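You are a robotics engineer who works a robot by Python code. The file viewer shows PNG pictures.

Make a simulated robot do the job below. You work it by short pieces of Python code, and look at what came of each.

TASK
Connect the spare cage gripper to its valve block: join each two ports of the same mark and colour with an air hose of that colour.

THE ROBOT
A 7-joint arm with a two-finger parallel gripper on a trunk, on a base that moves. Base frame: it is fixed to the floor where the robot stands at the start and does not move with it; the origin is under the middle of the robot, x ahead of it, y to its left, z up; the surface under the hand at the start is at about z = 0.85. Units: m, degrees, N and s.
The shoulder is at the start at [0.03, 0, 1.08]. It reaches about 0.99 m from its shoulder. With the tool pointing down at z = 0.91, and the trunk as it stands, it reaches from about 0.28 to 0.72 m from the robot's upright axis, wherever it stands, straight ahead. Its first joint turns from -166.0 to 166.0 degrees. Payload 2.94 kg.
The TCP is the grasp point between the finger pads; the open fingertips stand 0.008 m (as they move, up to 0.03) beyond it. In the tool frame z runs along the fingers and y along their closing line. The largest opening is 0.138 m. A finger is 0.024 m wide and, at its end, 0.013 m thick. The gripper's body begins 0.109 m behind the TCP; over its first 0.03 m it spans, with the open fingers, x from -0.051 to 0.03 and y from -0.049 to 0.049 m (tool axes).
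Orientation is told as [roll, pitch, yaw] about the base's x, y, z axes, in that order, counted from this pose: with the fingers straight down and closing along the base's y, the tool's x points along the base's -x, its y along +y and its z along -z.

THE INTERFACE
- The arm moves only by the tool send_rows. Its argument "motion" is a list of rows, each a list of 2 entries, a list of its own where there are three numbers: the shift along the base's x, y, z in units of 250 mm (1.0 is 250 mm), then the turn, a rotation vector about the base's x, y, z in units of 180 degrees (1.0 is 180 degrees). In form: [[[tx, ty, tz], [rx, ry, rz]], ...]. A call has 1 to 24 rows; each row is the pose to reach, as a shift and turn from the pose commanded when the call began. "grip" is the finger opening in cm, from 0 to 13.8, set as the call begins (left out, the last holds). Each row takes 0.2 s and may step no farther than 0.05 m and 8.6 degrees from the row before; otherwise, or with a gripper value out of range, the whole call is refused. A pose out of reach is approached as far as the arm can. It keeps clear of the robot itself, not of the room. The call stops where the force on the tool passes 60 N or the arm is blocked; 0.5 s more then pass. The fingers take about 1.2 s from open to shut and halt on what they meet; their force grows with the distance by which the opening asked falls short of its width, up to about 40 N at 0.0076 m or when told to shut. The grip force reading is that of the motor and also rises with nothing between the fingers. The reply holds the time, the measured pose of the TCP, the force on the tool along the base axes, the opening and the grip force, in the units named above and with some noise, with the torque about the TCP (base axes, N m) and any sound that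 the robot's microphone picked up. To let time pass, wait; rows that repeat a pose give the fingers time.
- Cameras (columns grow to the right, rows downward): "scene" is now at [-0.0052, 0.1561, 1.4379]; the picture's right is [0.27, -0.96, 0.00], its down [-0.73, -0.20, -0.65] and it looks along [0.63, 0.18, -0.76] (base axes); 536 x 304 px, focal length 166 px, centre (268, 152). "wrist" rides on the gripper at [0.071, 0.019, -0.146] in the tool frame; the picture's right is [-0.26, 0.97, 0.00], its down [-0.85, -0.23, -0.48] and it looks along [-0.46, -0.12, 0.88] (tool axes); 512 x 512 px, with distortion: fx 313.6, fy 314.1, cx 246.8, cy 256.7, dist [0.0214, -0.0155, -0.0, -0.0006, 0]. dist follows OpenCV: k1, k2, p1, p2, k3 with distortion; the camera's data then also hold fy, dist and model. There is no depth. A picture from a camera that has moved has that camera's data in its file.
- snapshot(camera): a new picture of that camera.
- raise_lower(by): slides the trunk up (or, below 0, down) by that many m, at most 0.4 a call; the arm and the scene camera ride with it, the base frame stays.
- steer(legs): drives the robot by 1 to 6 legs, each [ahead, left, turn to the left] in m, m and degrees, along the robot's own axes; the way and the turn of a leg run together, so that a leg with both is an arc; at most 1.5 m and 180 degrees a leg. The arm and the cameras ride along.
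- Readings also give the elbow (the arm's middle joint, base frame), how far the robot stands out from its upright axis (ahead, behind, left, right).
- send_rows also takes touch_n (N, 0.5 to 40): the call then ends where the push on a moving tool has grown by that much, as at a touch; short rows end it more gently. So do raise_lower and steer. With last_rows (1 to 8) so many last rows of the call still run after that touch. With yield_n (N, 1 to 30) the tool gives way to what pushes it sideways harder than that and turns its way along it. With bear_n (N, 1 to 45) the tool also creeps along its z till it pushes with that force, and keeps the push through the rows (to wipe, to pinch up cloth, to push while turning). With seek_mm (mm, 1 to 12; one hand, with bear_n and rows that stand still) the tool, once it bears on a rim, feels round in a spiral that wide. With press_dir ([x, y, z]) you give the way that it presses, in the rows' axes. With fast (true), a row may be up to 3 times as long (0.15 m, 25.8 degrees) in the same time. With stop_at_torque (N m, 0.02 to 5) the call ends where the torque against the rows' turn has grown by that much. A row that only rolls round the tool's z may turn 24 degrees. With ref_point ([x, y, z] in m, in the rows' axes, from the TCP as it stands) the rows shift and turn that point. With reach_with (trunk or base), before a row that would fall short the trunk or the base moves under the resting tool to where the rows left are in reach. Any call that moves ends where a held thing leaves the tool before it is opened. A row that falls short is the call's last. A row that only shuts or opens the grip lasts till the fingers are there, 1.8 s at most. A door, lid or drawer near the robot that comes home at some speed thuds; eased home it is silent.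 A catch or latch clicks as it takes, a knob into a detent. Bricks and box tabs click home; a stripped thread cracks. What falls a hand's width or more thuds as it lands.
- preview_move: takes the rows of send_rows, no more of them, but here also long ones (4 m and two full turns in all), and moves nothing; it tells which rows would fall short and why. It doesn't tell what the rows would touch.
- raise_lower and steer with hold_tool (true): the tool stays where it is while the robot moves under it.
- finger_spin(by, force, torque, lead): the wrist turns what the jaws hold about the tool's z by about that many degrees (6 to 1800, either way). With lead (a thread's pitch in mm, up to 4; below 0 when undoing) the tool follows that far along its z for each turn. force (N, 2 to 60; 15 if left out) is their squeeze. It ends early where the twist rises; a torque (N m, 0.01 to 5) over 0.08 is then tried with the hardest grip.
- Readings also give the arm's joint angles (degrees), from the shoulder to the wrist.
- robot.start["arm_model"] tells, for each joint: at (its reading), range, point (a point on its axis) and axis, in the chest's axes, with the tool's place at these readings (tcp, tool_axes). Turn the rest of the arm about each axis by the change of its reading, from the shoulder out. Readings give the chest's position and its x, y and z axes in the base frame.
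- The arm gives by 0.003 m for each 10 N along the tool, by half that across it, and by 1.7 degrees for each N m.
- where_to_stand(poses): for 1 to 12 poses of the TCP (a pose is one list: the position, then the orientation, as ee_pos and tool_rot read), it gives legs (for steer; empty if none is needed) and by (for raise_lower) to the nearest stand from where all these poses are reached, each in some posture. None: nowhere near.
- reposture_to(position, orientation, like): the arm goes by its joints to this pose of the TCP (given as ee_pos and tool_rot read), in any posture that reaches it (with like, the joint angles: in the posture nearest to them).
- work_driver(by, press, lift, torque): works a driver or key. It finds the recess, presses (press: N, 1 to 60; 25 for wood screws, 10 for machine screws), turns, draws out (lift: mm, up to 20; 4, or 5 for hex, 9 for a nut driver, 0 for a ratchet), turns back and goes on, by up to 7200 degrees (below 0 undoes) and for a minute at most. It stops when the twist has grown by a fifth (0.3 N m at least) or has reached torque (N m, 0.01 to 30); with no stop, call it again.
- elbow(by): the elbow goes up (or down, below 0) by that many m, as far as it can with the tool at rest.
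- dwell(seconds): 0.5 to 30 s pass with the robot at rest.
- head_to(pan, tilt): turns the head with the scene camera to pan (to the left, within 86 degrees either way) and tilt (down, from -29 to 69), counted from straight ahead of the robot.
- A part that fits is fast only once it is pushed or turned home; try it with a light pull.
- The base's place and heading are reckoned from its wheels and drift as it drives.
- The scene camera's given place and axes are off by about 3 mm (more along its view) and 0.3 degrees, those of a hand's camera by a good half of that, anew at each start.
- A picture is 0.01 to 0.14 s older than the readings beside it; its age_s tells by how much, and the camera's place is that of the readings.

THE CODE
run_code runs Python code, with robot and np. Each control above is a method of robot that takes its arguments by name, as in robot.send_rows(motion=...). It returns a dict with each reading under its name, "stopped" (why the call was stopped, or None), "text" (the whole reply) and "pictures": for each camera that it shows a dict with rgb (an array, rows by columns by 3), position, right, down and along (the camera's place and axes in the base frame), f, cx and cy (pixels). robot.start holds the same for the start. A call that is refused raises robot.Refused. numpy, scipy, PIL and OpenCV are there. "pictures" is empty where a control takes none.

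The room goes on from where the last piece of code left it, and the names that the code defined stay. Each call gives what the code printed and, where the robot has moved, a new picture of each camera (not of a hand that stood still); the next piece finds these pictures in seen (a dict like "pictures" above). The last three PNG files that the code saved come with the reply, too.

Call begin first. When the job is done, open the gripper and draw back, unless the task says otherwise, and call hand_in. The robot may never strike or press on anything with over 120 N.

Request:
begin()

```text
The code runs in /workdir/runs/start0.
time: 0.0
ee_pos: [0.4257, 0.0778, 1.326]
tool_rot: [0.0, -0.1, 0.0]
force: [-0.6, -0.5, -0.1]
torque: [0.01, -0.01, 0.01]
opening: 0.1379
finger_force: 0.2
joint angles: [-9.6, 9.7, 2.2, 57.1, -0.4, 113.2, 11.6]
elbow: [0.1224, 0.0179, 1.4281]
trunk travel left (down, up): [-0.3, 0.154]
robot x, y, heading: [0.0014, 0.0004, -0.2]
stands out: [0.476, 0.283, 0.283, 0.283]
chest position: [-0.0, -0.0005, 1.0788]
chest axes: [[1.0, 0.0, 0.0], [0.0, 1.0, 0.0], [0.0, 0.0, 1.0]]
head pan, tilt: [15.7, 49.2]
at 0 s; pictures: scene, wrist
```

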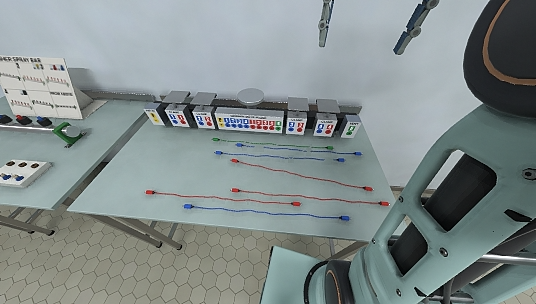

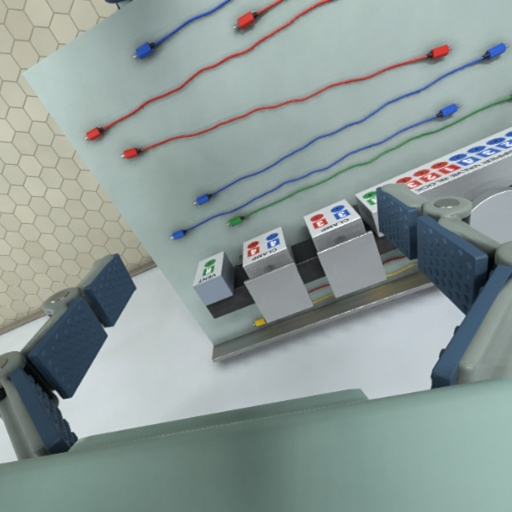

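```python
from PIL import Image
import cv2, json
s=robot.start
print(s.keys())
for k,v in s['pictures'].items():
    print(k,{a:b for a,b in v.items() if a!='rgb'})
print(s['arm_model'])
def up(img,name,box=None,sc=3):
    im=Image.fromarray(img)
    if box: im=im.crop(box)
    im=im.resize((int(im.width*sc),int(im.height*sc)),Image.LANCZOS)
    im.save(name)
up(s['pictures']['scene']['rgb'],'a.png',(120,70,420,240),5)
up(s['pictures']['wrist']['rgb'],'b.png',None,2.5)
```

```text
dict_keys(['stopped', 'text', 'time', 'ee_pos', 'tool_rot', 'force', 'torque', 'opening', 'finger_force', 'joint angles', 'elbow', 'trunk travel left (down, up)', 'robot x, y, heading', 'stands out', 'chest position', 'chest axes', 'head pan, tilt', 'pictures', 'arm_model'])
scene {'position': array([-0.0052,  0.1561,  1.4379]), 'right': array([ 0.2704, -0.9627,  0.    ]), 'down': array([-0.7291, -0.2048, -0.653 ]), 'along': array([ 0.6287,  0.1766, -0.7574]), 'f': 165.6, 'cx': 268.0, 'cy': 152.0, 'age_s': 0.049}
wrist {'position': array([0.3535, 0.0968, 1.4718]), 'right': array([0.2612, 0.9653, 0.    ]), 'down': array([ 0.8487, -0.2296,  0.4765]), 'along': array([ 0.46  , -0.1244, -0.8792]), 'f': 313.6, 'cx': 246.8, 'cy': 256.7, 'fy': 314.1, 'dist': array([ 0.0214, -0.0155, -0.    , -0.0006,  0.    ]), 'model': 'radial', 'age_s': 0.038}
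{'at': [-9.58, 9.74, 2.17, 57.07, -0.4, 113.19, 11.55], 'range': [[-164.0, 164.0], [-84.0, 118.0], [-147.0, 147.0], [2.0, 147.0], [-164.0, 164.0], [-115.0, 115.0], [-172.0, 172.0]], 'point': [[0.03, 0.0, -0.14], [0.03, 0.0, 0.0], [0.048, 0.003, 0.1064], [0.1231, 0.017, 0.349], [0.2108, 0.0347, 0.4246], [0.4251, 0.0785, 0.5183], [0.4251, 0.0785, 0.4483]], 'axis': [[0.0, 0.0, -1.0], [-0.1664, 0.9861, 0.0], [0.1669, 0.0282, 0.9856], [-0.203, 0.9792, 0.0064], [0.9005, 0.1841, 0.3939], [-0.2003, 0.9797, 0.0], [0.0001, 0.0, -1.0]], 'slides': [False, False, False, False, False, False, False], 'tcp': [0.4251, 0.0785, 0.2463], 'tool_axes': [[-1.0, 0.0, -0.0001], [0.0, 1.0, 0.0], [0.0001, 0.0, -1.0]]}
at 0 s; pictures: a.png, b.png
```

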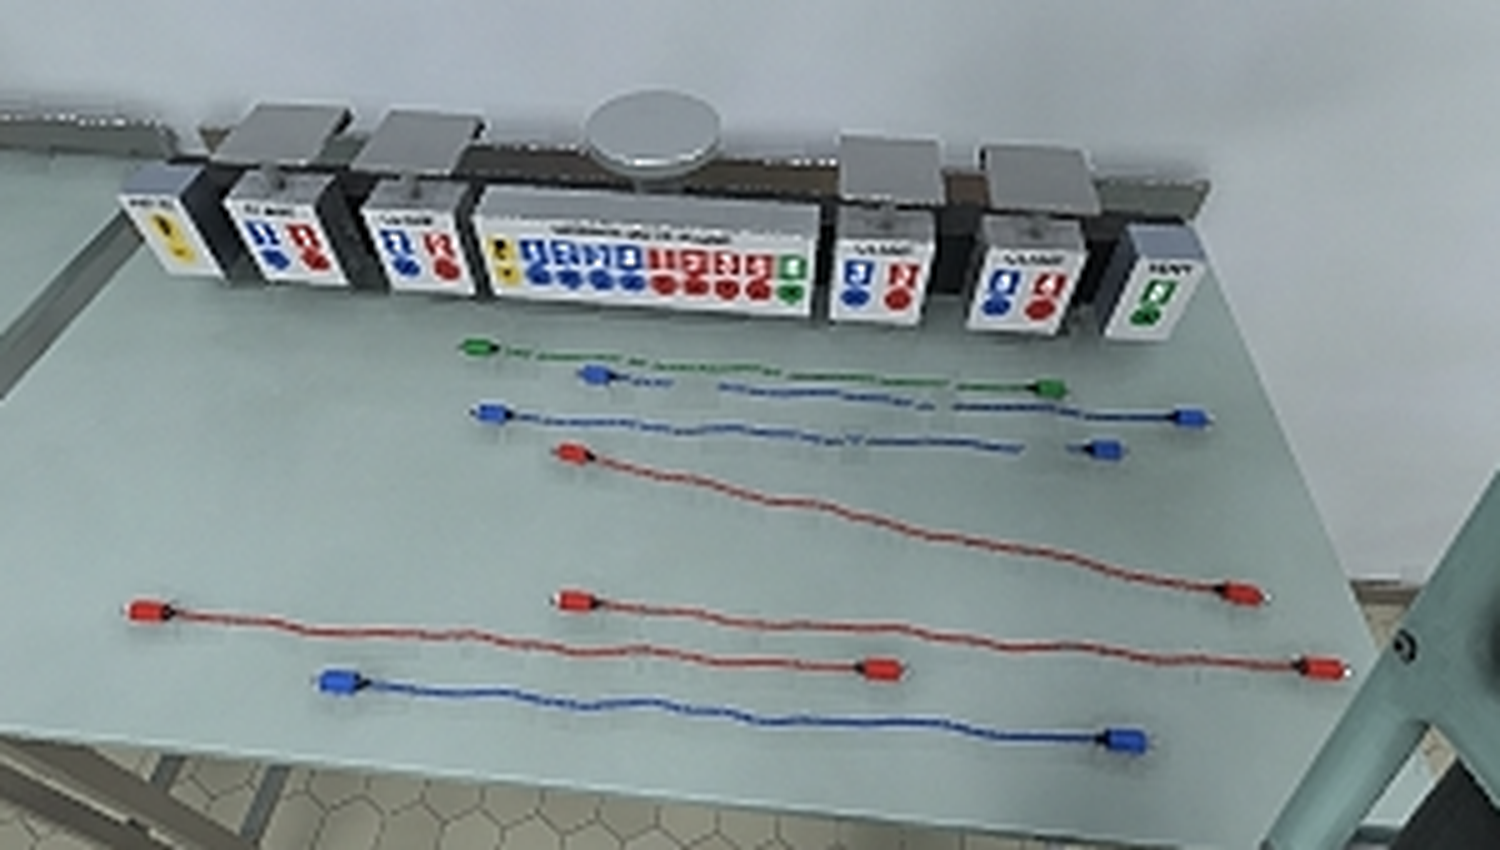

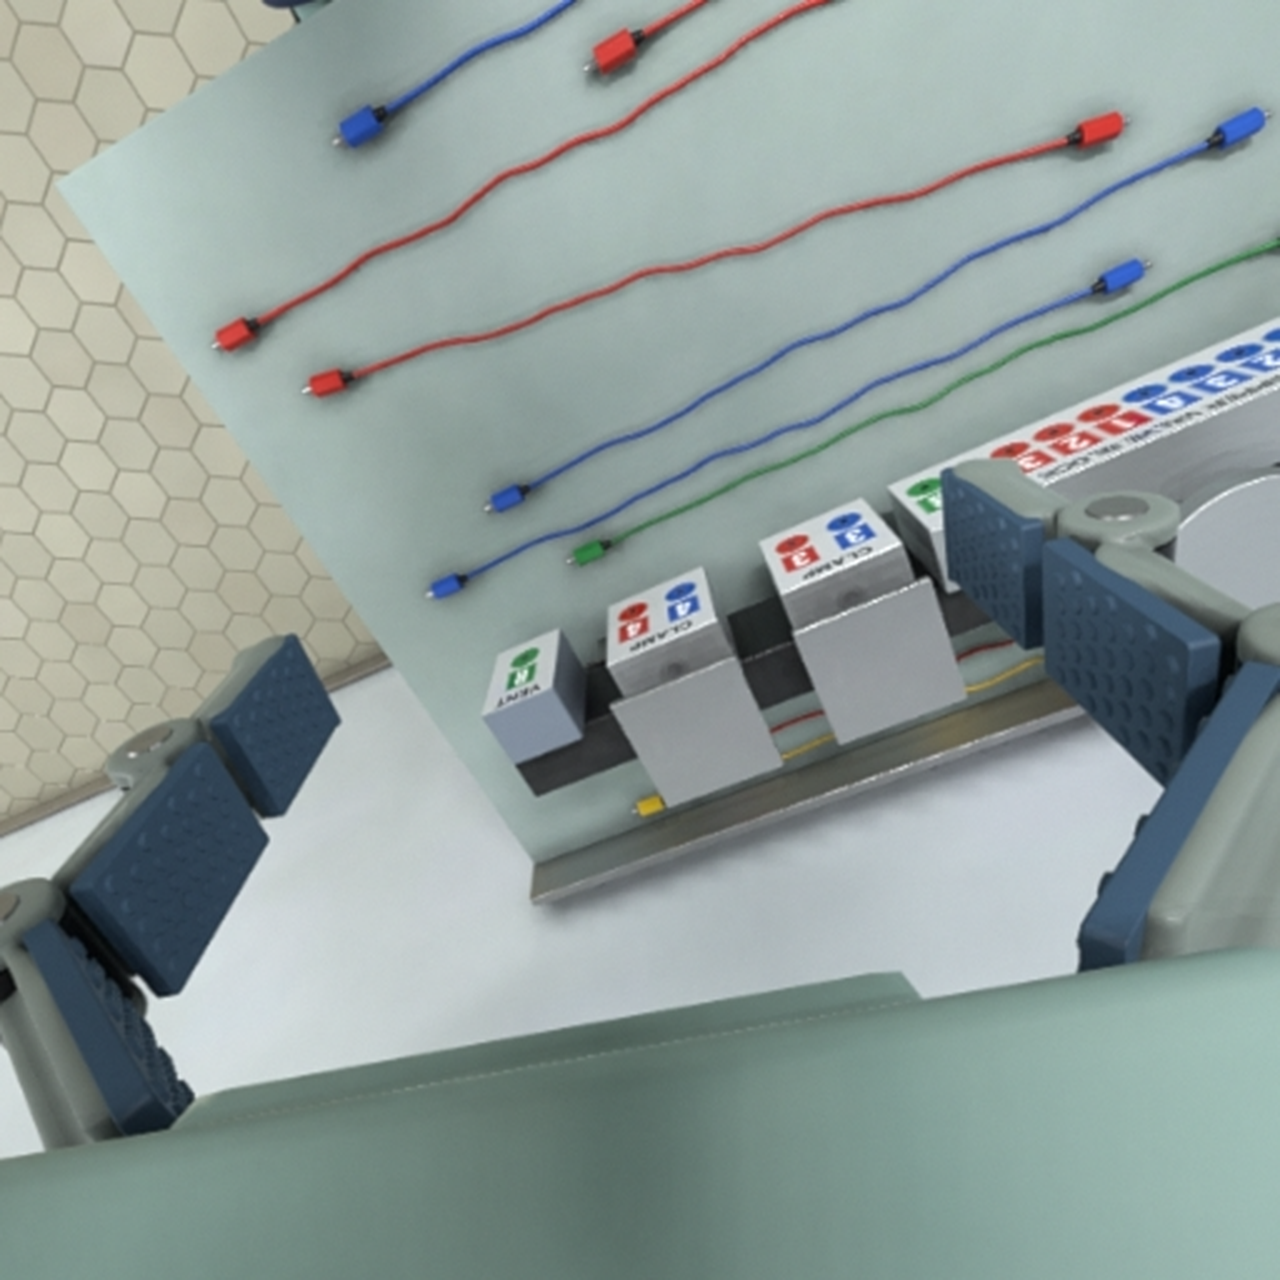

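```python
import time
from scipy.spatial.transform import Rotation as Rot
R0=np.diag([-1.,1,-1])
def rpy2R(rpy): return Rot.from_euler('xyz',rpy,degrees=True).as_matrix()@R0
def R2rpy(R): return Rot.from_matrix(R@R0.T).as_euler('xyz',degrees=True)
def ray(p,u,v):
    if 'dist' in p:
        K=np.array([[p['f'],0,p['cx']],[0,p['fy'],p['cy']],[0,0,1]])
        x,y=cv2.undistortPoints(np.array([[[u,v]]],float),K,np.array(p['dist'],float))[0,0]
    else:
        x,y=(u-p['cx'])/p['f'],(v-p['cy'])/p['f']
    d=p['along']+x*p['right']+y*p['down']
    return np.array(p['position']),d/np.linalg.norm(d)
def onz(p,u,v,z):
    o,d=ray(p,u,v); return o+d*(z-o[2])/d[2]
def proj(p,X):
    X=np.atleast_2d(X)-p['position']
    c=np.stack([X@p['right'],X@p['down'],X@p['along']],1)
    x=c[:,0]/c[:,2]; y=c[:,1]/c[:,2]
    if 'dist' in p:
        k1,k2,p1,p2,k3=p['dist']; r2=x*x+y*y
        s=1+k1*r2+k2*r2*r2+k3*r2**3
        xd=x*s+2*p1*x*y+p2*(r2+2*x*x); yd=y*s+p1*(r2+2*y*y)+2*p2*x*y
        return np.stack([p['f']*xd+p['cx'],p['fy']*yd+p['cy']],1).squeeze()
    return np.stack([p['f']*x+p['cx'],p['f']*y+p['cy']],1).squeeze()
def tri(rays):
    A=np.zeros((3,3));b=np.zeros(3)
    for o,d in rays:
        M=np.eye(3)-np.outer(d,d);A+=M;b+=M@o
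    X=np.linalg.solve(A,b)
    return X,[float(np.linalg.norm(np.cross(X-o,d))) for o,d in rays]
np.set_printoptions(precision=4,suppress=True,linewidth=150)
S0=s['pictures']['scene'];W0=s['pictures']['wrist']
def sa(x,y): return (120+x/5-0.5,70+y/5-0.5)
def wb(x,y): return (x/2.5-0.5,y/2.5-0.5)
for n,a,b in [('ventR',(1146,317),(525,657)),('r4',(1040,309),(633,610)),('b4',(996,306),(680,590)),('r3',(898,298),(792,545)),('b3',(854,296),(843,522)),('vR',(791,294),(922,488)),('vb4',(630,282),(1143,393)),('redplug',(1243,594),(326,383)),('redplug2',(572,453),(1101,129)),('blue',(1126,741),(361,127)),('corner',(1210,183),(533,898))]:
    print(n,tri([ray(S0,*sa(*a)),ray(W0,*wb(*b))]))
for a in [(0,735),(1260,845),(1195,225),(150,225),(146,610),(340,683)]:
    print(a,onz(S0,*sa(*a),0.85))
print(onz(W0,*wb(58,185),.85))
```

```text
ventR (array([ 0.6343, -0.0522,  0.9218]), [0.0045775355946847465, 0.004577535594684699])
r4 (array([0.6155, 0.0424, 0.9242]), [0.004462138496519436, 0.004462138496519442])
b4 (array([0.6086, 0.0815, 0.9239]), [0.004555565260275919, 0.0045555652602758704])
r3 (array([0.5951, 0.1702, 0.9234]), [0.004530150277287272, 0.004530150277287313])
b3 (array([0.5878, 0.2099, 0.9222]), [0.004983259858281964, 0.004983259858282043])
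vR (array([0.5785, 0.2685, 0.9185]), [0.004491104853961892, 0.0044911048539617695])
vb4 (array([0.5502, 0.4188, 0.9207]), [0.005146873832814062, 0.005146873832813953])
redplug (array([ 0.4037, -0.1399,  0.8561]), [0.004680756359707805, 0.004680756359707806])
redplug2 (array([0.3891, 0.4203, 0.8562]), [0.004179874179534451, 0.004179874179534384])
blue (array([ 0.2615, -0.0492,  0.854 ]), [0.003812449036979326, 0.003812449036979297])
corner (array([ 0.9063, -0.1359,  0.9044]), [0.004522582110844869, 0.004522582110844874])
(0, 735) [0.0542 0.714  0.85  ]
(1260, 845) [ 0.2179 -0.1287  0.85  ]
(1195, 225) [ 0.903  -0.1363  0.85  ]
(150, 225) [0.5738 1.0356 0.85  ]
(146, 610) [0.1622 0.6849 0.85  ]
(340, 683) [0.1517 0.506  0.85  ]
[ 0.2371 -0.2669  0.85  ]
at 0 s; pictures: none, as the robot has not moved
```

```python
ims=[]
for pan,tilt in [(50,45),(70,65),(-50,60),(10,69)]:
    r=robot.head_to(pan=pan,tilt=tilt)
    p=r['pictures'].get('scene') or robot.snapshot(camera='scene')['pictures']['scene']
    ims.append(p['rgb'])
print(r['text'])
up(np.vstack([np.hstack(ims[:2]),np.hstack(ims[2:])]),'a.png',None,1.6)
r=robot.head_to(pan=25,tilt=45)
```

```text
time: 6.7
ee_pos: [0.4257, 0.0778, 1.326]
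tool_rot: [0.0, -0.1, 0.0]
force: [0.0, -0.7, -0.7]
torque: [0.03, 0.03, -0.03]
opening: 0.1379
finger_force: 0.3
joint angles: [-9.6, 9.7, 2.2, 57.1, -0.4, 113.2, 11.6]
elbow: [0.1224, 0.0179, 1.4281]
trunk travel left (down, up): [-0.3, 0.154]
robot x, y, heading: [0.0014, 0.0004, -0.2]
stands out: [0.476, 0.283, 0.283, 0.283]
chest position: [-0.0, -0.0005, 1.0788]
chest axes: [[1.0, 0.0, 0.0], [0.0, 1.0, 0.0], [0.0, 0.0, 1.0]]
head pan, tilt: [9.9, 68.8]
at 8 s; pictures: scene, wrist, a.png
```

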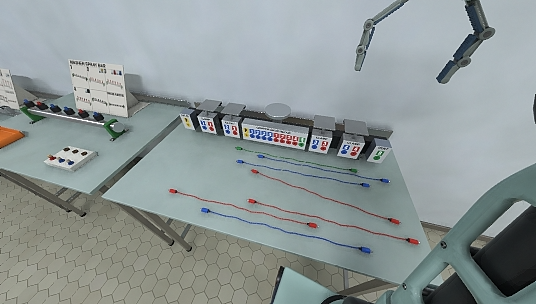

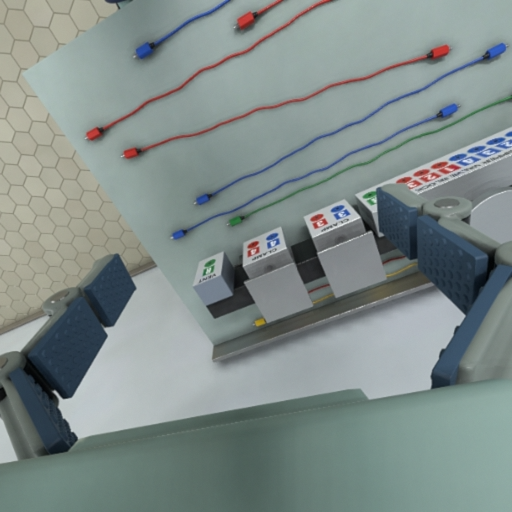

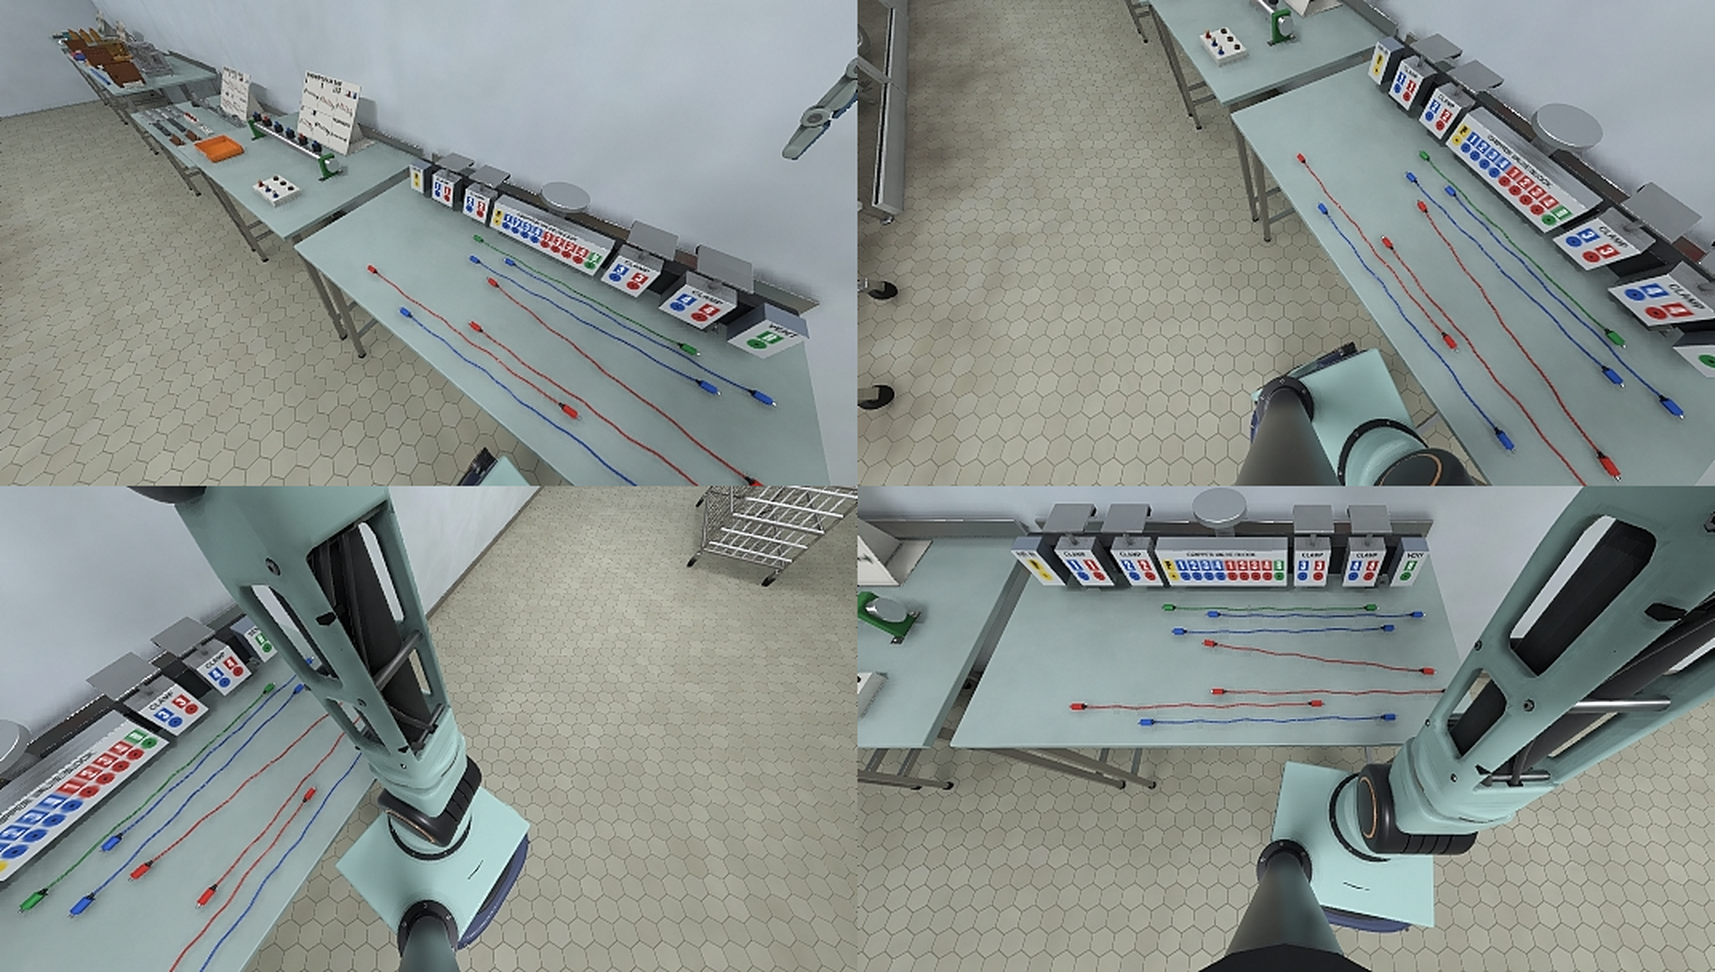

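```python
ST={}
def upd(r):
    ST['r']=r; ST['p']=np.array(r['ee_pos']); ST['R']=rpy2R(r['tool_rot']); return r
upd(r)
CMD={'p':ST['p'].copy(),'R':ST['R'].copy()}
def brief(r):
    print('t',r['time'],'pos',np.array(r['ee_pos']),'rot',r['tool_rot'],'F',r['force'],'T',r['torque'],'open',r['opening'],'ff',r['finger_force'],'stop',r['stopped'])
    known=('time','ee_pos','tool_rot','force:','torque','opening','finger_force','joint angles','elbow','trunk travel','robot x','stands out','chest','head pan')
    for l in r['text'].split('\n'):
        if l and not l.startswith(known): print('   |',l)
def mkrows(p0,Ra,p1,Rb,step=0.04,astep=7.5):
    rv=Rot.from_matrix(Rb@Ra.T).as_rotvec(degrees=True); d=p1-p0
    n=int(max(1,np.ceil(np.linalg.norm(d)/step),np.ceil(np.linalg.norm(rv)/astep)))
    return [(p0+d*k/n,Rot.from_rotvec(rv*k/n,degrees=True).as_matrix()@Ra) for k in range(1,n+1)]
def torows(poses,p0,Ra):
    return [[list(map(float,(p-p0)/0.25)),list(map(float,Rot.from_matrix(R@Ra.T).as_rotvec(degrees=True)/180))] for p,R in poses]
def sync():
    CMD['p']=ST['p'].copy();CMD['R']=ST['R'].copy()
def run_poses(poses,quiet=False,**kw):
    while poses:
        ch,poses=poses[:24],poses[24:]
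        r=upd(robot.send_rows(motion=torows(ch,CMD['p'],CMD['R']),**kw))
        CMD['p'],CMD['R']=ch[-1][0].copy(),ch[-1][1].copy()
        if r['stopped'] or np.linalg.norm(CMD['p']-ST['p'])>0.012:
            print('!! stopped/short',r['stopped'],CMD['p']-ST['p']); sync(); break
    if not quiet: brief(r)
    return r
def goto(p=None,R=None,step=0.04,astep=7.5,**kw):
    p=CMD['p'] if p is None else np.array(p,float); R=CMD['R'] if R is None else R
    return run_poses(mkrows(CMD['p'],CMD['R'],p,R,step,astep),**kw)
def prev(p,R):
    r=robot.preview_move(motion=torows([(np.array(p),R)],CMD['p'],CMD['R'])); print(r['text']); return r
TH=10.0
def ax(th=None):
    th=np.radians(TH if th is None else th)
    return np.array([np.cos(th),np.sin(th),0]),np.array([-np.sin(th),np.cos(th),0]),np.array([0,0,1.])
def T(n,u,z):
    a,b,c=ax(); return a*n+b*u+c*z
def Ti(p):
    a,b,c=ax(); return np.array([p@a,p@b,p@c])
def TR(yaw=0,pitch=0,roll=0): return rpy2R([roll,pitch,TH+yaw])
def snap(cam='wrist'):
    r=robot.snapshot(camera=cam); return r['pictures'][cam]
prev(T(0.68,0.0,1.2),TR())
r=goto(T(0.66,0.0,1.22),TR())
V1=snap(); up(V1['rgb'],'a.png',None,2.5)
print(r['text'])
```

```text
would fall short: row 1 (row 1: joint 6 at its end (1 is at the shoulder); short by 0.105 m and 3.0 degrees; the last pose is in reach with the trunk moved by 0.1 m; with reach_with the robot looks for a place from which the rows are in reach)
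!! stopped/short None [ 0.0872  0.0139 -0.0386]
t 9.5 pos [0.5628 0.1007 1.2586] rot [-0.1, -0.1, 6.2] F [0.2, -0.4, -0.3] T [0.04, 0.02, 0.01] open 0.1379 ff 0.0 stop None
   | out of reach, approached as far as the arm can: row 5 (row 5: joint 6 at its end (1 is at the shoulder); short by 0.025 m and 1.0 degrees)
   | joints allow a turn about the tool's z of: [170.0, -180.0]
time: 9.5
ee_pos: [0.5628, 0.1007, 1.2586]
tool_rot: [-0.1, -0.1, 6.2]
force: [0.2, -0.4, -0.3]
torque: [0.04, 0.02, 0.01]
opening: 0.1379
finger_force: 0.0
joint angles: [-9.9, 36.2, 2.7, 28.5, -1.9, 115.2, 5.0]
elbow: [0.2648, 0.0445, 1.3506]
out of reach, approached as far as the arm can: row 5 (row 5: joint 6 at its end (1 is at the shoulder); short by 0.025 m and 1.0 degrees)
joints allow a turn about the tool's z of: [170.0, -180.0]
trunk travel left (down, up): [-0.3, 0.154]
robot x, y, heading: [0.0013, 0.0004, -0.2]
stands out: [0.615, 0.283, 0.283, 0.283]
chest position: [-0.0001, -0.0005, 1.0788]
chest axes: [[1.0, 0.0, 0.0], [0.0, 1.0, 0.0], [0.0, 0.0, 1.0]]
head pan, tilt: [25.1, 45.1]
at 9 s; pictures: scene, wrist, a.png
```

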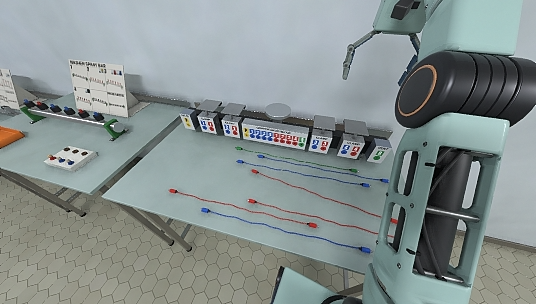

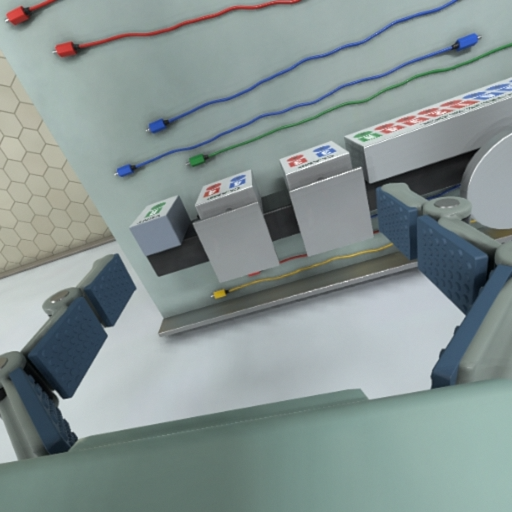

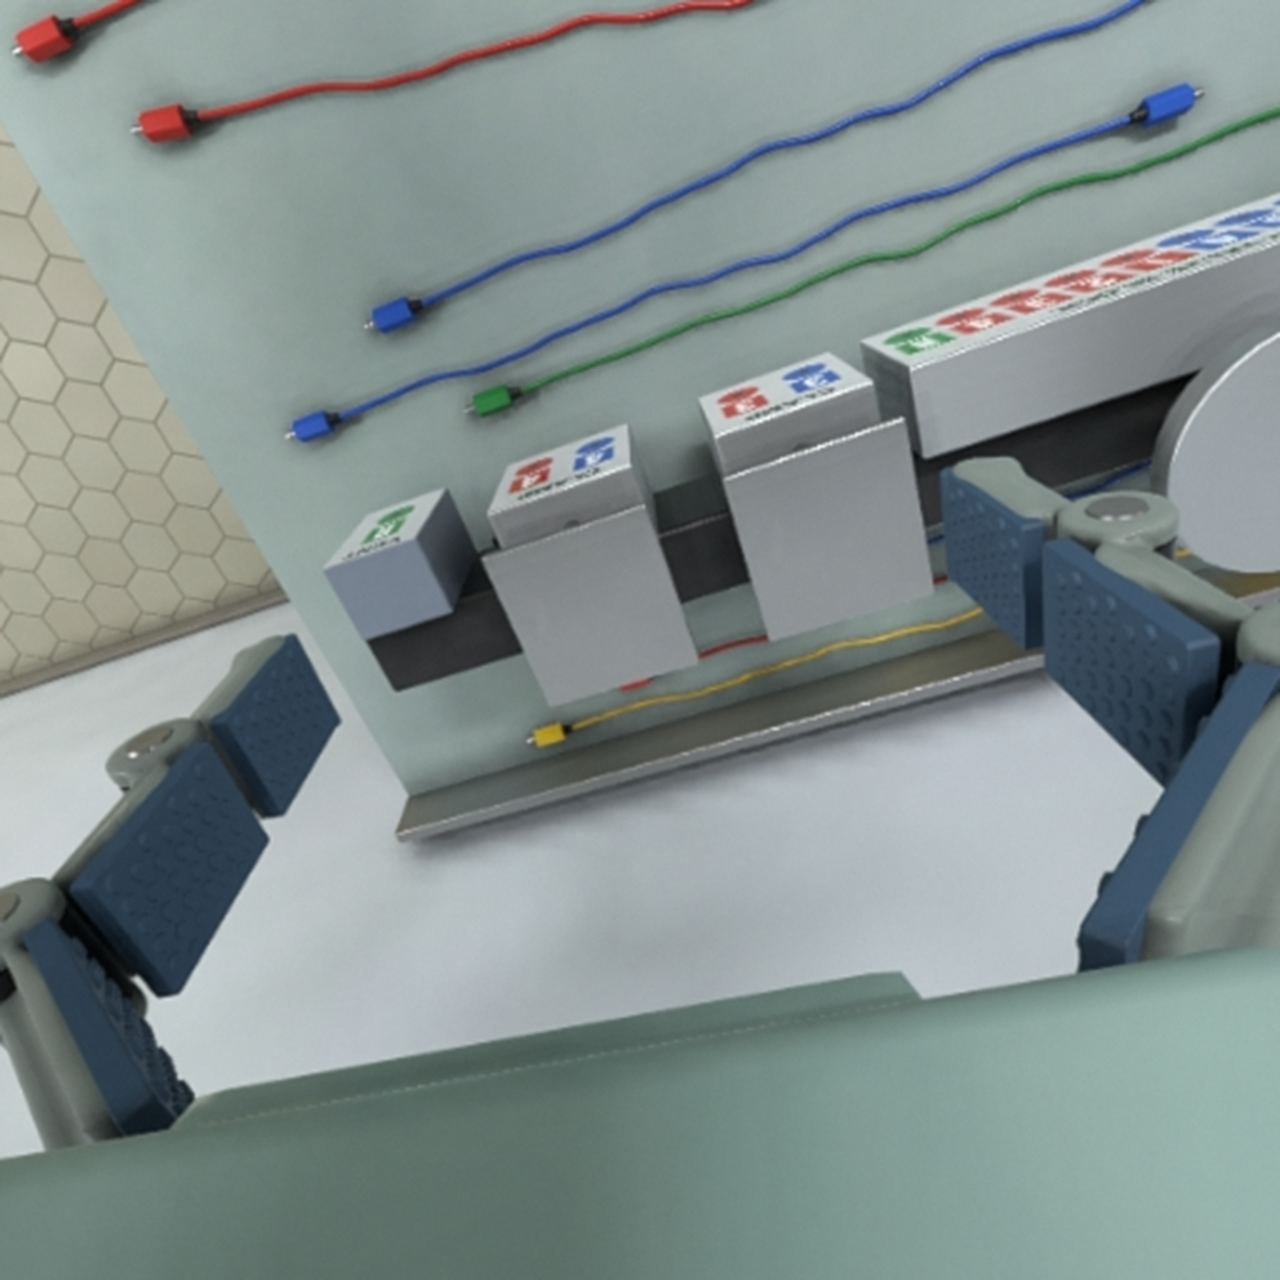

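```python
r=goto(T(0.45,0.0,1.12),TR(pitch=-10),quiet=True)
r=goto(T(0.52,-0.03,0.97),TR(pitch=-30))
V2=snap(); up(V2['rgb'],'a.png',None,2.5)
print(r['text'])
```

```text
t 12.6 pos [0.5168 0.0598 0.972 ] rot [0.3, -30.1, 10.1] F [-0.5, -0.5, 0.4] T [0.04, -0.03, 0.0] open 0.1379 ff 0.0 stop None
   | joints allow a turn about the tool's z of: [240.0, -230.0]
time: 12.6
ee_pos: [0.5168, 0.0598, 0.972]
tool_rot: [0.3, -30.1, 10.1]
force: [-0.5, -0.5, 0.4]
torque: [0.04, -0.03, 0.0]
opening: 0.1379
finger_force: 0.0
joint angles: [-3.4, 8.1, 2.6, 127.1, 7.5, 14.9, -10.9]
elbow: [0.1135, 0.0072, 1.4328]
joints allow a turn about the tool's z of: [240.0, -230.0]
trunk travel left (down, up): [-0.3, 0.154]
robot x, y, heading: [0.0014, 0.0004, -0.2]
stands out: [0.546, 0.283, 0.283, 0.283]
chest position: [-0.0001, -0.0005, 1.0788]
chest axes: [[1.0, 0.0, 0.0001], [0.0, 1.0, 0.0], [-0.0001, 0.0, 1.0]]
head pan, tilt: [25.1, 45.1]
at 13 s; pictures: scene, wrist, a.png
```

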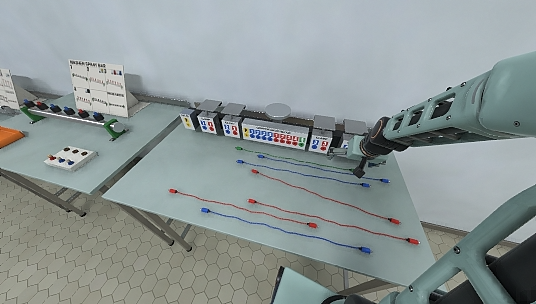

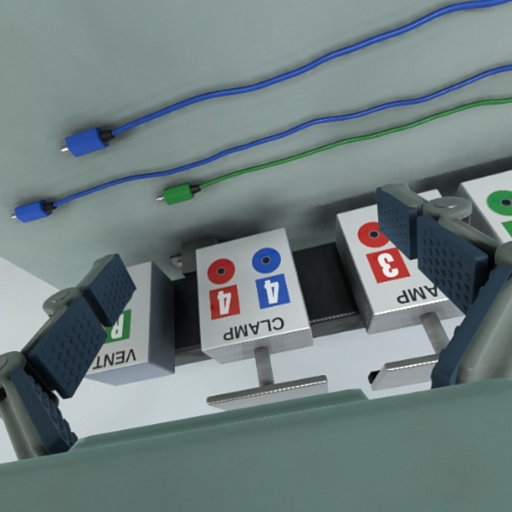

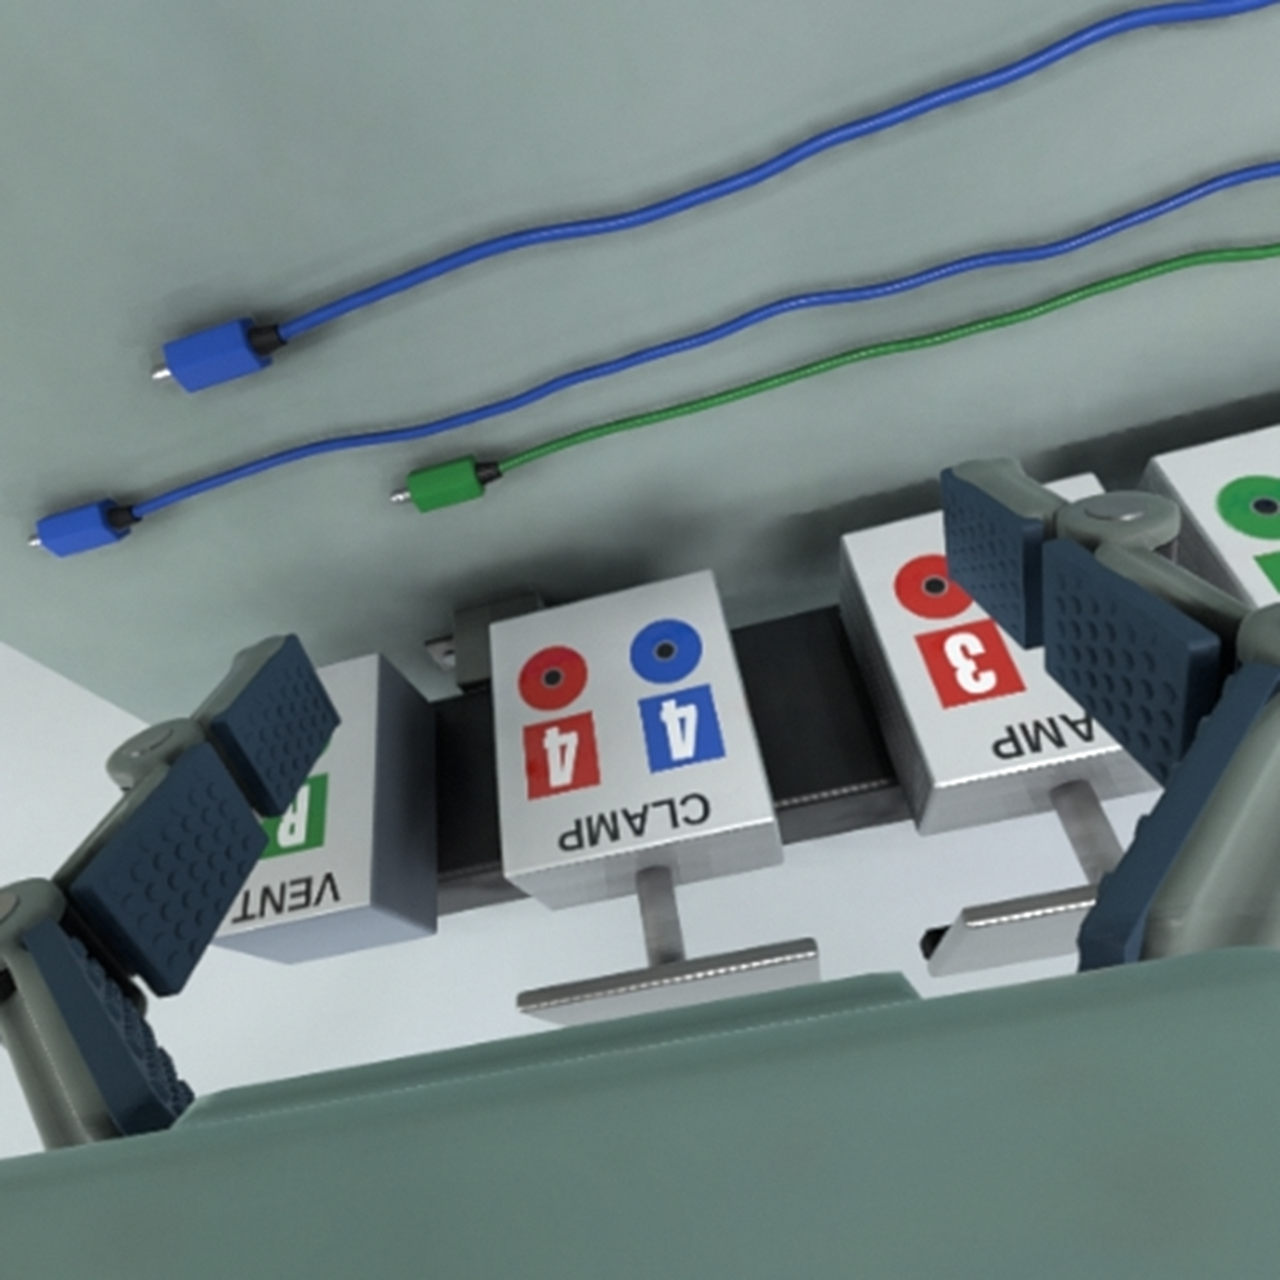

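```python
def snap(cam='wrist'):
    r=upd(robot.snapshot(camera=cam)); p=dict(r['pictures'][cam]); p['tcp']=ST['p'].copy(); p['Rt']=ST['R'].copy(); p['base']=r['robot x, y, heading']; p['open']=r['opening']; return p
V2=snap()
print({k:v for k,v in V2.items() if k!='rgb'})
print(repr(ST['r']['ee_pos']),repr(V2['position'].tolist()),V2['along'].tolist())
views=[V2]
for (n,u,z,yaw,pit) in [(0.52,0.04,0.97,0,-30),(0.52,0.10,0.99,-25,-30),(0.52,0.02,0.99,30,-30),(0.50,0.06,0.94,0,-50)]:
    r=goto(T(n,u,z),TR(yaw=yaw,pitch=pit)); robot.dwell(seconds=0.5); views.append(snap())
up(np.vstack([np.hstack([v['rgb'] for v in views[1:3]]),np.hstack([v['rgb'] for v in views[3:5]])]),'a.png',None,1.5)
```

```text
Traceback (most recent call last):
  File "code6", line 4, in <module>
    V2=snap()
  File "code6", line 3, in snap
    r=upd(robot.snapshot(camera=cam)); p=dict(r['pictures'][cam]); p['tcp']=ST['p'].copy(); p['Rt']=ST['R'].copy(); p['base']=r['robot x, y, heading']; p['open']=r['opening']; return p
  File "code4", line 4, in upd
    ST['r']=r; ST['p']=np.array(r['ee_pos']); ST['R']=rpy2R(r['tool_rot']); return r
                                ~^^^^^^^^^^
KeyError: 'ee_pos'
at 13 s; pictures: none, as the robot has not moved
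```

```python
def snap(cam='wrist'):
    r=robot.snapshot(camera=cam); p=dict(r['pictures'][cam]); p['tcp']=ST['p'].copy(); p['Rt']=ST['R'].copy(); p['base']=ST['r']['robot x, y, heading']; p['open']=ST['r']['opening']; return p
def dwell(t=0.5): return upd(robot.dwell(seconds=t))
dwell()
V2=snap()
print({k:v for k,v in V2.items() if k!='rgb'})
print(repr(ST['r']['ee_pos']),repr(V2['position'].tolist()),V2['along'].tolist())
views=[V2]
for (n,u,z,yaw,pit) in [(0.52,0.04,0.97,0,-30),(0.52,0.10,0.99,-25,-30),(0.52,0.02,0.99,30,-30),(0.50,0.06,0.94,0,-50)]:
    r=goto(T(n,u,z),TR(yaw=yaw,pitch=pit)); dwell(); views.append(snap())
up(np.vstack([np.hstack([v['rgb'] for v in views[1:3]]),np.hstack([v['rgb'] for v in views[3:5]])]),'a.png',None,1.5)
```

```text
{'position': array([0.3813, 0.057 , 1.0621]), 'right': array([0.055 , 0.9892, 0.1354]), 'down': array([ 0.5293, -0.1438,  0.8361]), 'along': array([ 0.8467,  0.0257, -0.5315]), 'f': 313.6, 'cx': 246.8, 'cy': 256.7, 'fy': 314.1, 'dist': array([ 0.0214, -0.0155, -0.    , -0.0006,  0.    ]), 'model': 'radial', 'age_s': 0.031, 'tcp': array([0.5171, 0.0601, 0.972 ]), 'Rt': array([[-0.8517, -0.1779,  0.4928],
       [-0.1517,  0.984 ,  0.0931],
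       [-0.5015,  0.0045, -0.8651]]), 'base': [0.0014, 0.0004, -0.2], 'open': 0.1379}
[0.5171, 0.0601, 0.972] [0.3813, 0.057, 1.0621] [0.8467, 0.0257, -0.5315]
t 13.9 pos [0.5064 0.1313 0.9715] rot [0.2, -30.1, 10.2] F [-0.7, -0.1, -0.4] T [-0.05, -0.02, -0.06] open 0.1379 ff 0.0 stop None
   | joints allow a turn about the tool's z of: [230.0, -240.0]
t 15.6 pos [0.4945 0.1898 0.9907] rot [0.1, -30.2, -15.2] F [-0.3, -0.2, -0.8] T [0.0, -0.01, -0.02] open 0.1379 ff 0.0 stop None
   | joints allow a turn about the tool's z of: [180.0, -260.0]
t 18.0 pos [0.5086 0.1093 0.9891] rot [0.5, -30.2, 39.7] F [-0.3, -0.3, -0.3] T [0.03, 0.0, 0.04] open 0.1379 ff 0.1 stop None
   | joints allow a turn about the tool's z of: [250.0, -110.0]
t 21.1 pos [0.4825 0.1447 0.9412] rot [0.4, -50.2, 9.5] F [0.9, -0.3, 0.2] T [0.0, 0.01, 0.0] open 0.1379 ff 0.0 stop None
   | joints allow a turn about the tool's z of: [280.0, -150.0]
at 22 s; pictures: scene, wrist, a.png
```

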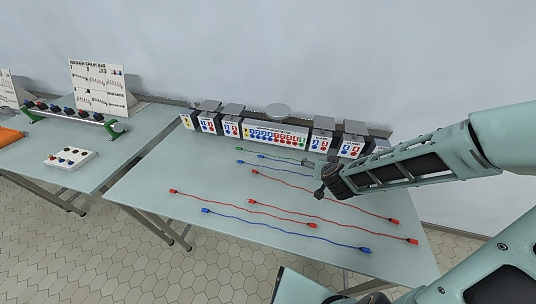

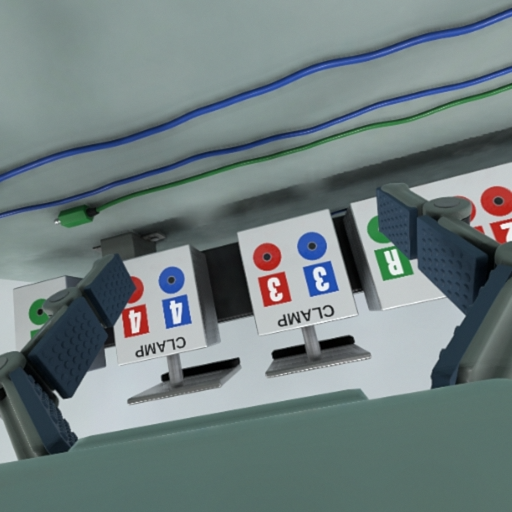

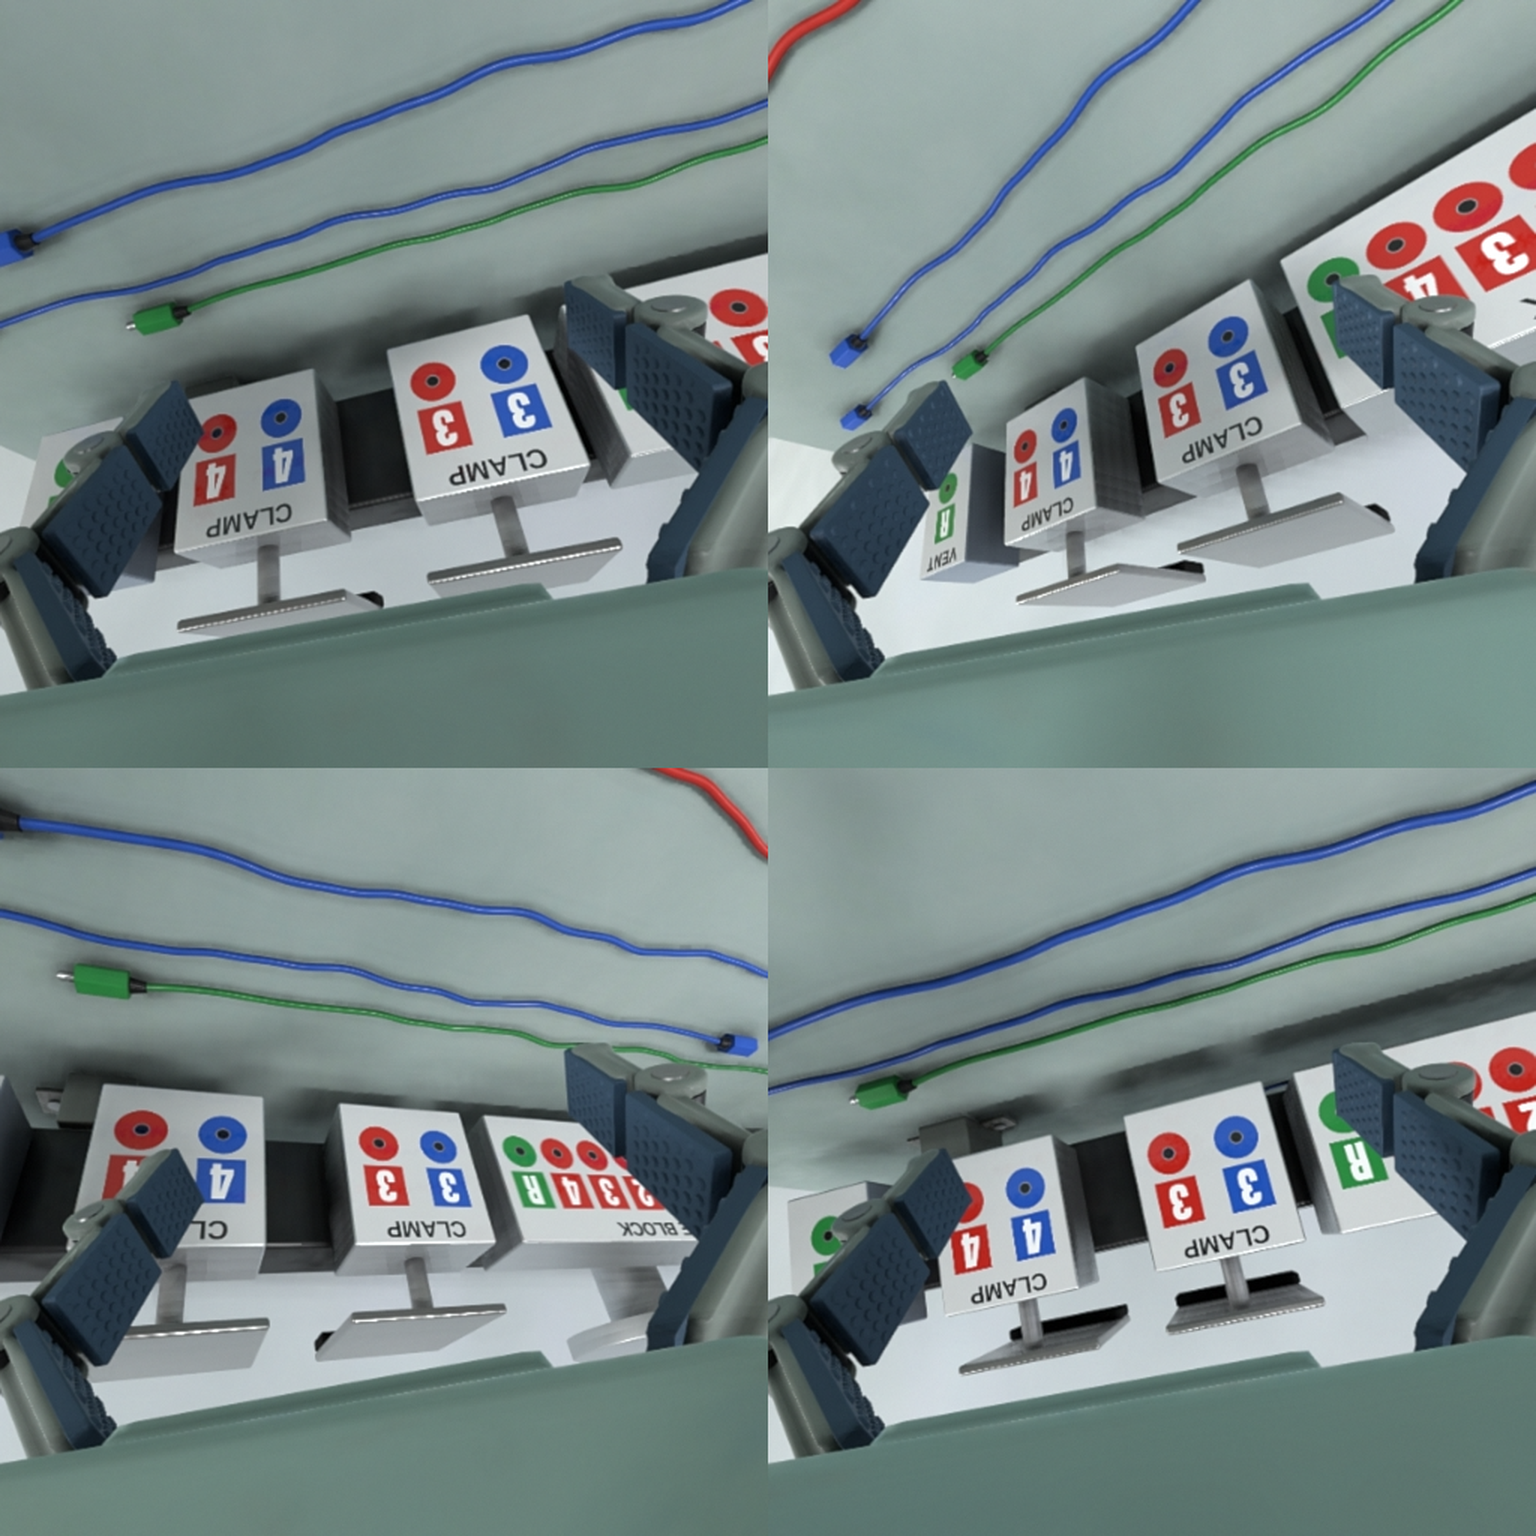

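```python
def q(i,x,y):
    ox,oy=[(0,0),(768,0),(0,768),(768,768)][i]
    return ray(views[i+1],(x-ox+0.5)/1.5-0.5,(y-oy+0.5)/1.5-0.5)
D={'br':[(388,350),(1136,346),(340,1104),(1125,1116)],'bb':[(527,315),(1251,280),(460,1113),(1262,1082)],
'tr':[(416,502),(1162,482),(333,1246),(1154,1271)],'tb':[(590,462),(1308,421),(498,1243),(1305,1242)],
'r3':[(432,381),(1169,367),(378,1143),(1168,1153)],'b3':[(504,364),(1227,336),(438,1146),(1236,1136)],
'b4':[(281,417),(1064,424),(223,1134),(1025,1187)],
'pl_r':[(428,573),(1178,549),(355,1314),(1167,1329)],'pl_b':[(620,540),(1340,493),(503,1305),(1325,1298)],
'gtip':[(125,327),(954,379),(56,974),(849,1102)],'gtail':[(188,311),(986,353),(147,987),(915,1084)]}
for k,v in D.items():
    X,e=tri([q(i,*v[i]) for i in range(4)]); print(k,Ti(X),np.array(e)*1000)
```

```text
br [0.6155 0.0409 0.8945] [0.3901 0.3329 0.6966 0.5995]
bb [0.615  0.1247 0.895 ] [0.8827 0.919  0.7091 0.3574]
tr [0.6288 0.0357 0.9851] [3.9356 1.1521 4.2215 2.8609]
tb [0.6166 0.1257 0.9879] [1.8886 1.7502 1.0404 2.5554]
r3 [0.6151 0.0619 0.9231] [0.542  0.0794 0.6453 0.7186]
b3 [0.6151 0.1023 0.923 ] [0.5125 0.2739 0.4319 0.568 ]
b4 [ 0.6156 -0.0285  0.9228] [0.446  0.1466 0.7717 1.0909]
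pl_r [0.627  0.0384 1.0212] [1.6312 1.9095 0.6422 1.3303]
pl_b [0.6285 0.1273 1.0206] [0.9142 0.3073 0.806  0.4047]
gtip [ 0.5805 -0.1134  0.8555] [0.472  1.9089 1.0821 1.3356]
gtail [ 0.5799 -0.0709  0.8555] [0.5608 0.2725 0.6457 0.7351]
at 22 s; pictures: none, as the robot has not moved
```

```python
from scipy.optimize import least_squares
from scipy import ndimage as ndi
def rect(p,O,e1,e2,w,h,res):
    # picture of plane: columns along e1, rows along e2, centred on O
    a=(np.arange(int(round(w/res)))+0.5)*res-w/2; b=(np.arange(int(round(h/res)))+0.5)*res-h/2
    A,B=np.meshgrid(a,b); X=O+A[...,None]*e1+B[...,None]*e2
    uv=proj(p,X.reshape(-1,3)).reshape(len(b),len(a),2).astype(np.float32)
    behind=((X-p['position'])@p['along'])<0.01
    uv[behind]=-100
    return cv2.remap(p['rgb'],uv[...,0],uv[...,1],cv2.INTER_CUBIC,borderMode=cv2.BORDER_CONSTANT)
N_,U_,Z_=ax()
ims=[rect(v,T(0.615,0.03,0.94),-U_,-Z_,0.48,0.11,0.0003) for v in views]
Image.fromarray(np.vstack(ims)).save('a.png')
```

```text
at 22 s; pictures: a.png
```

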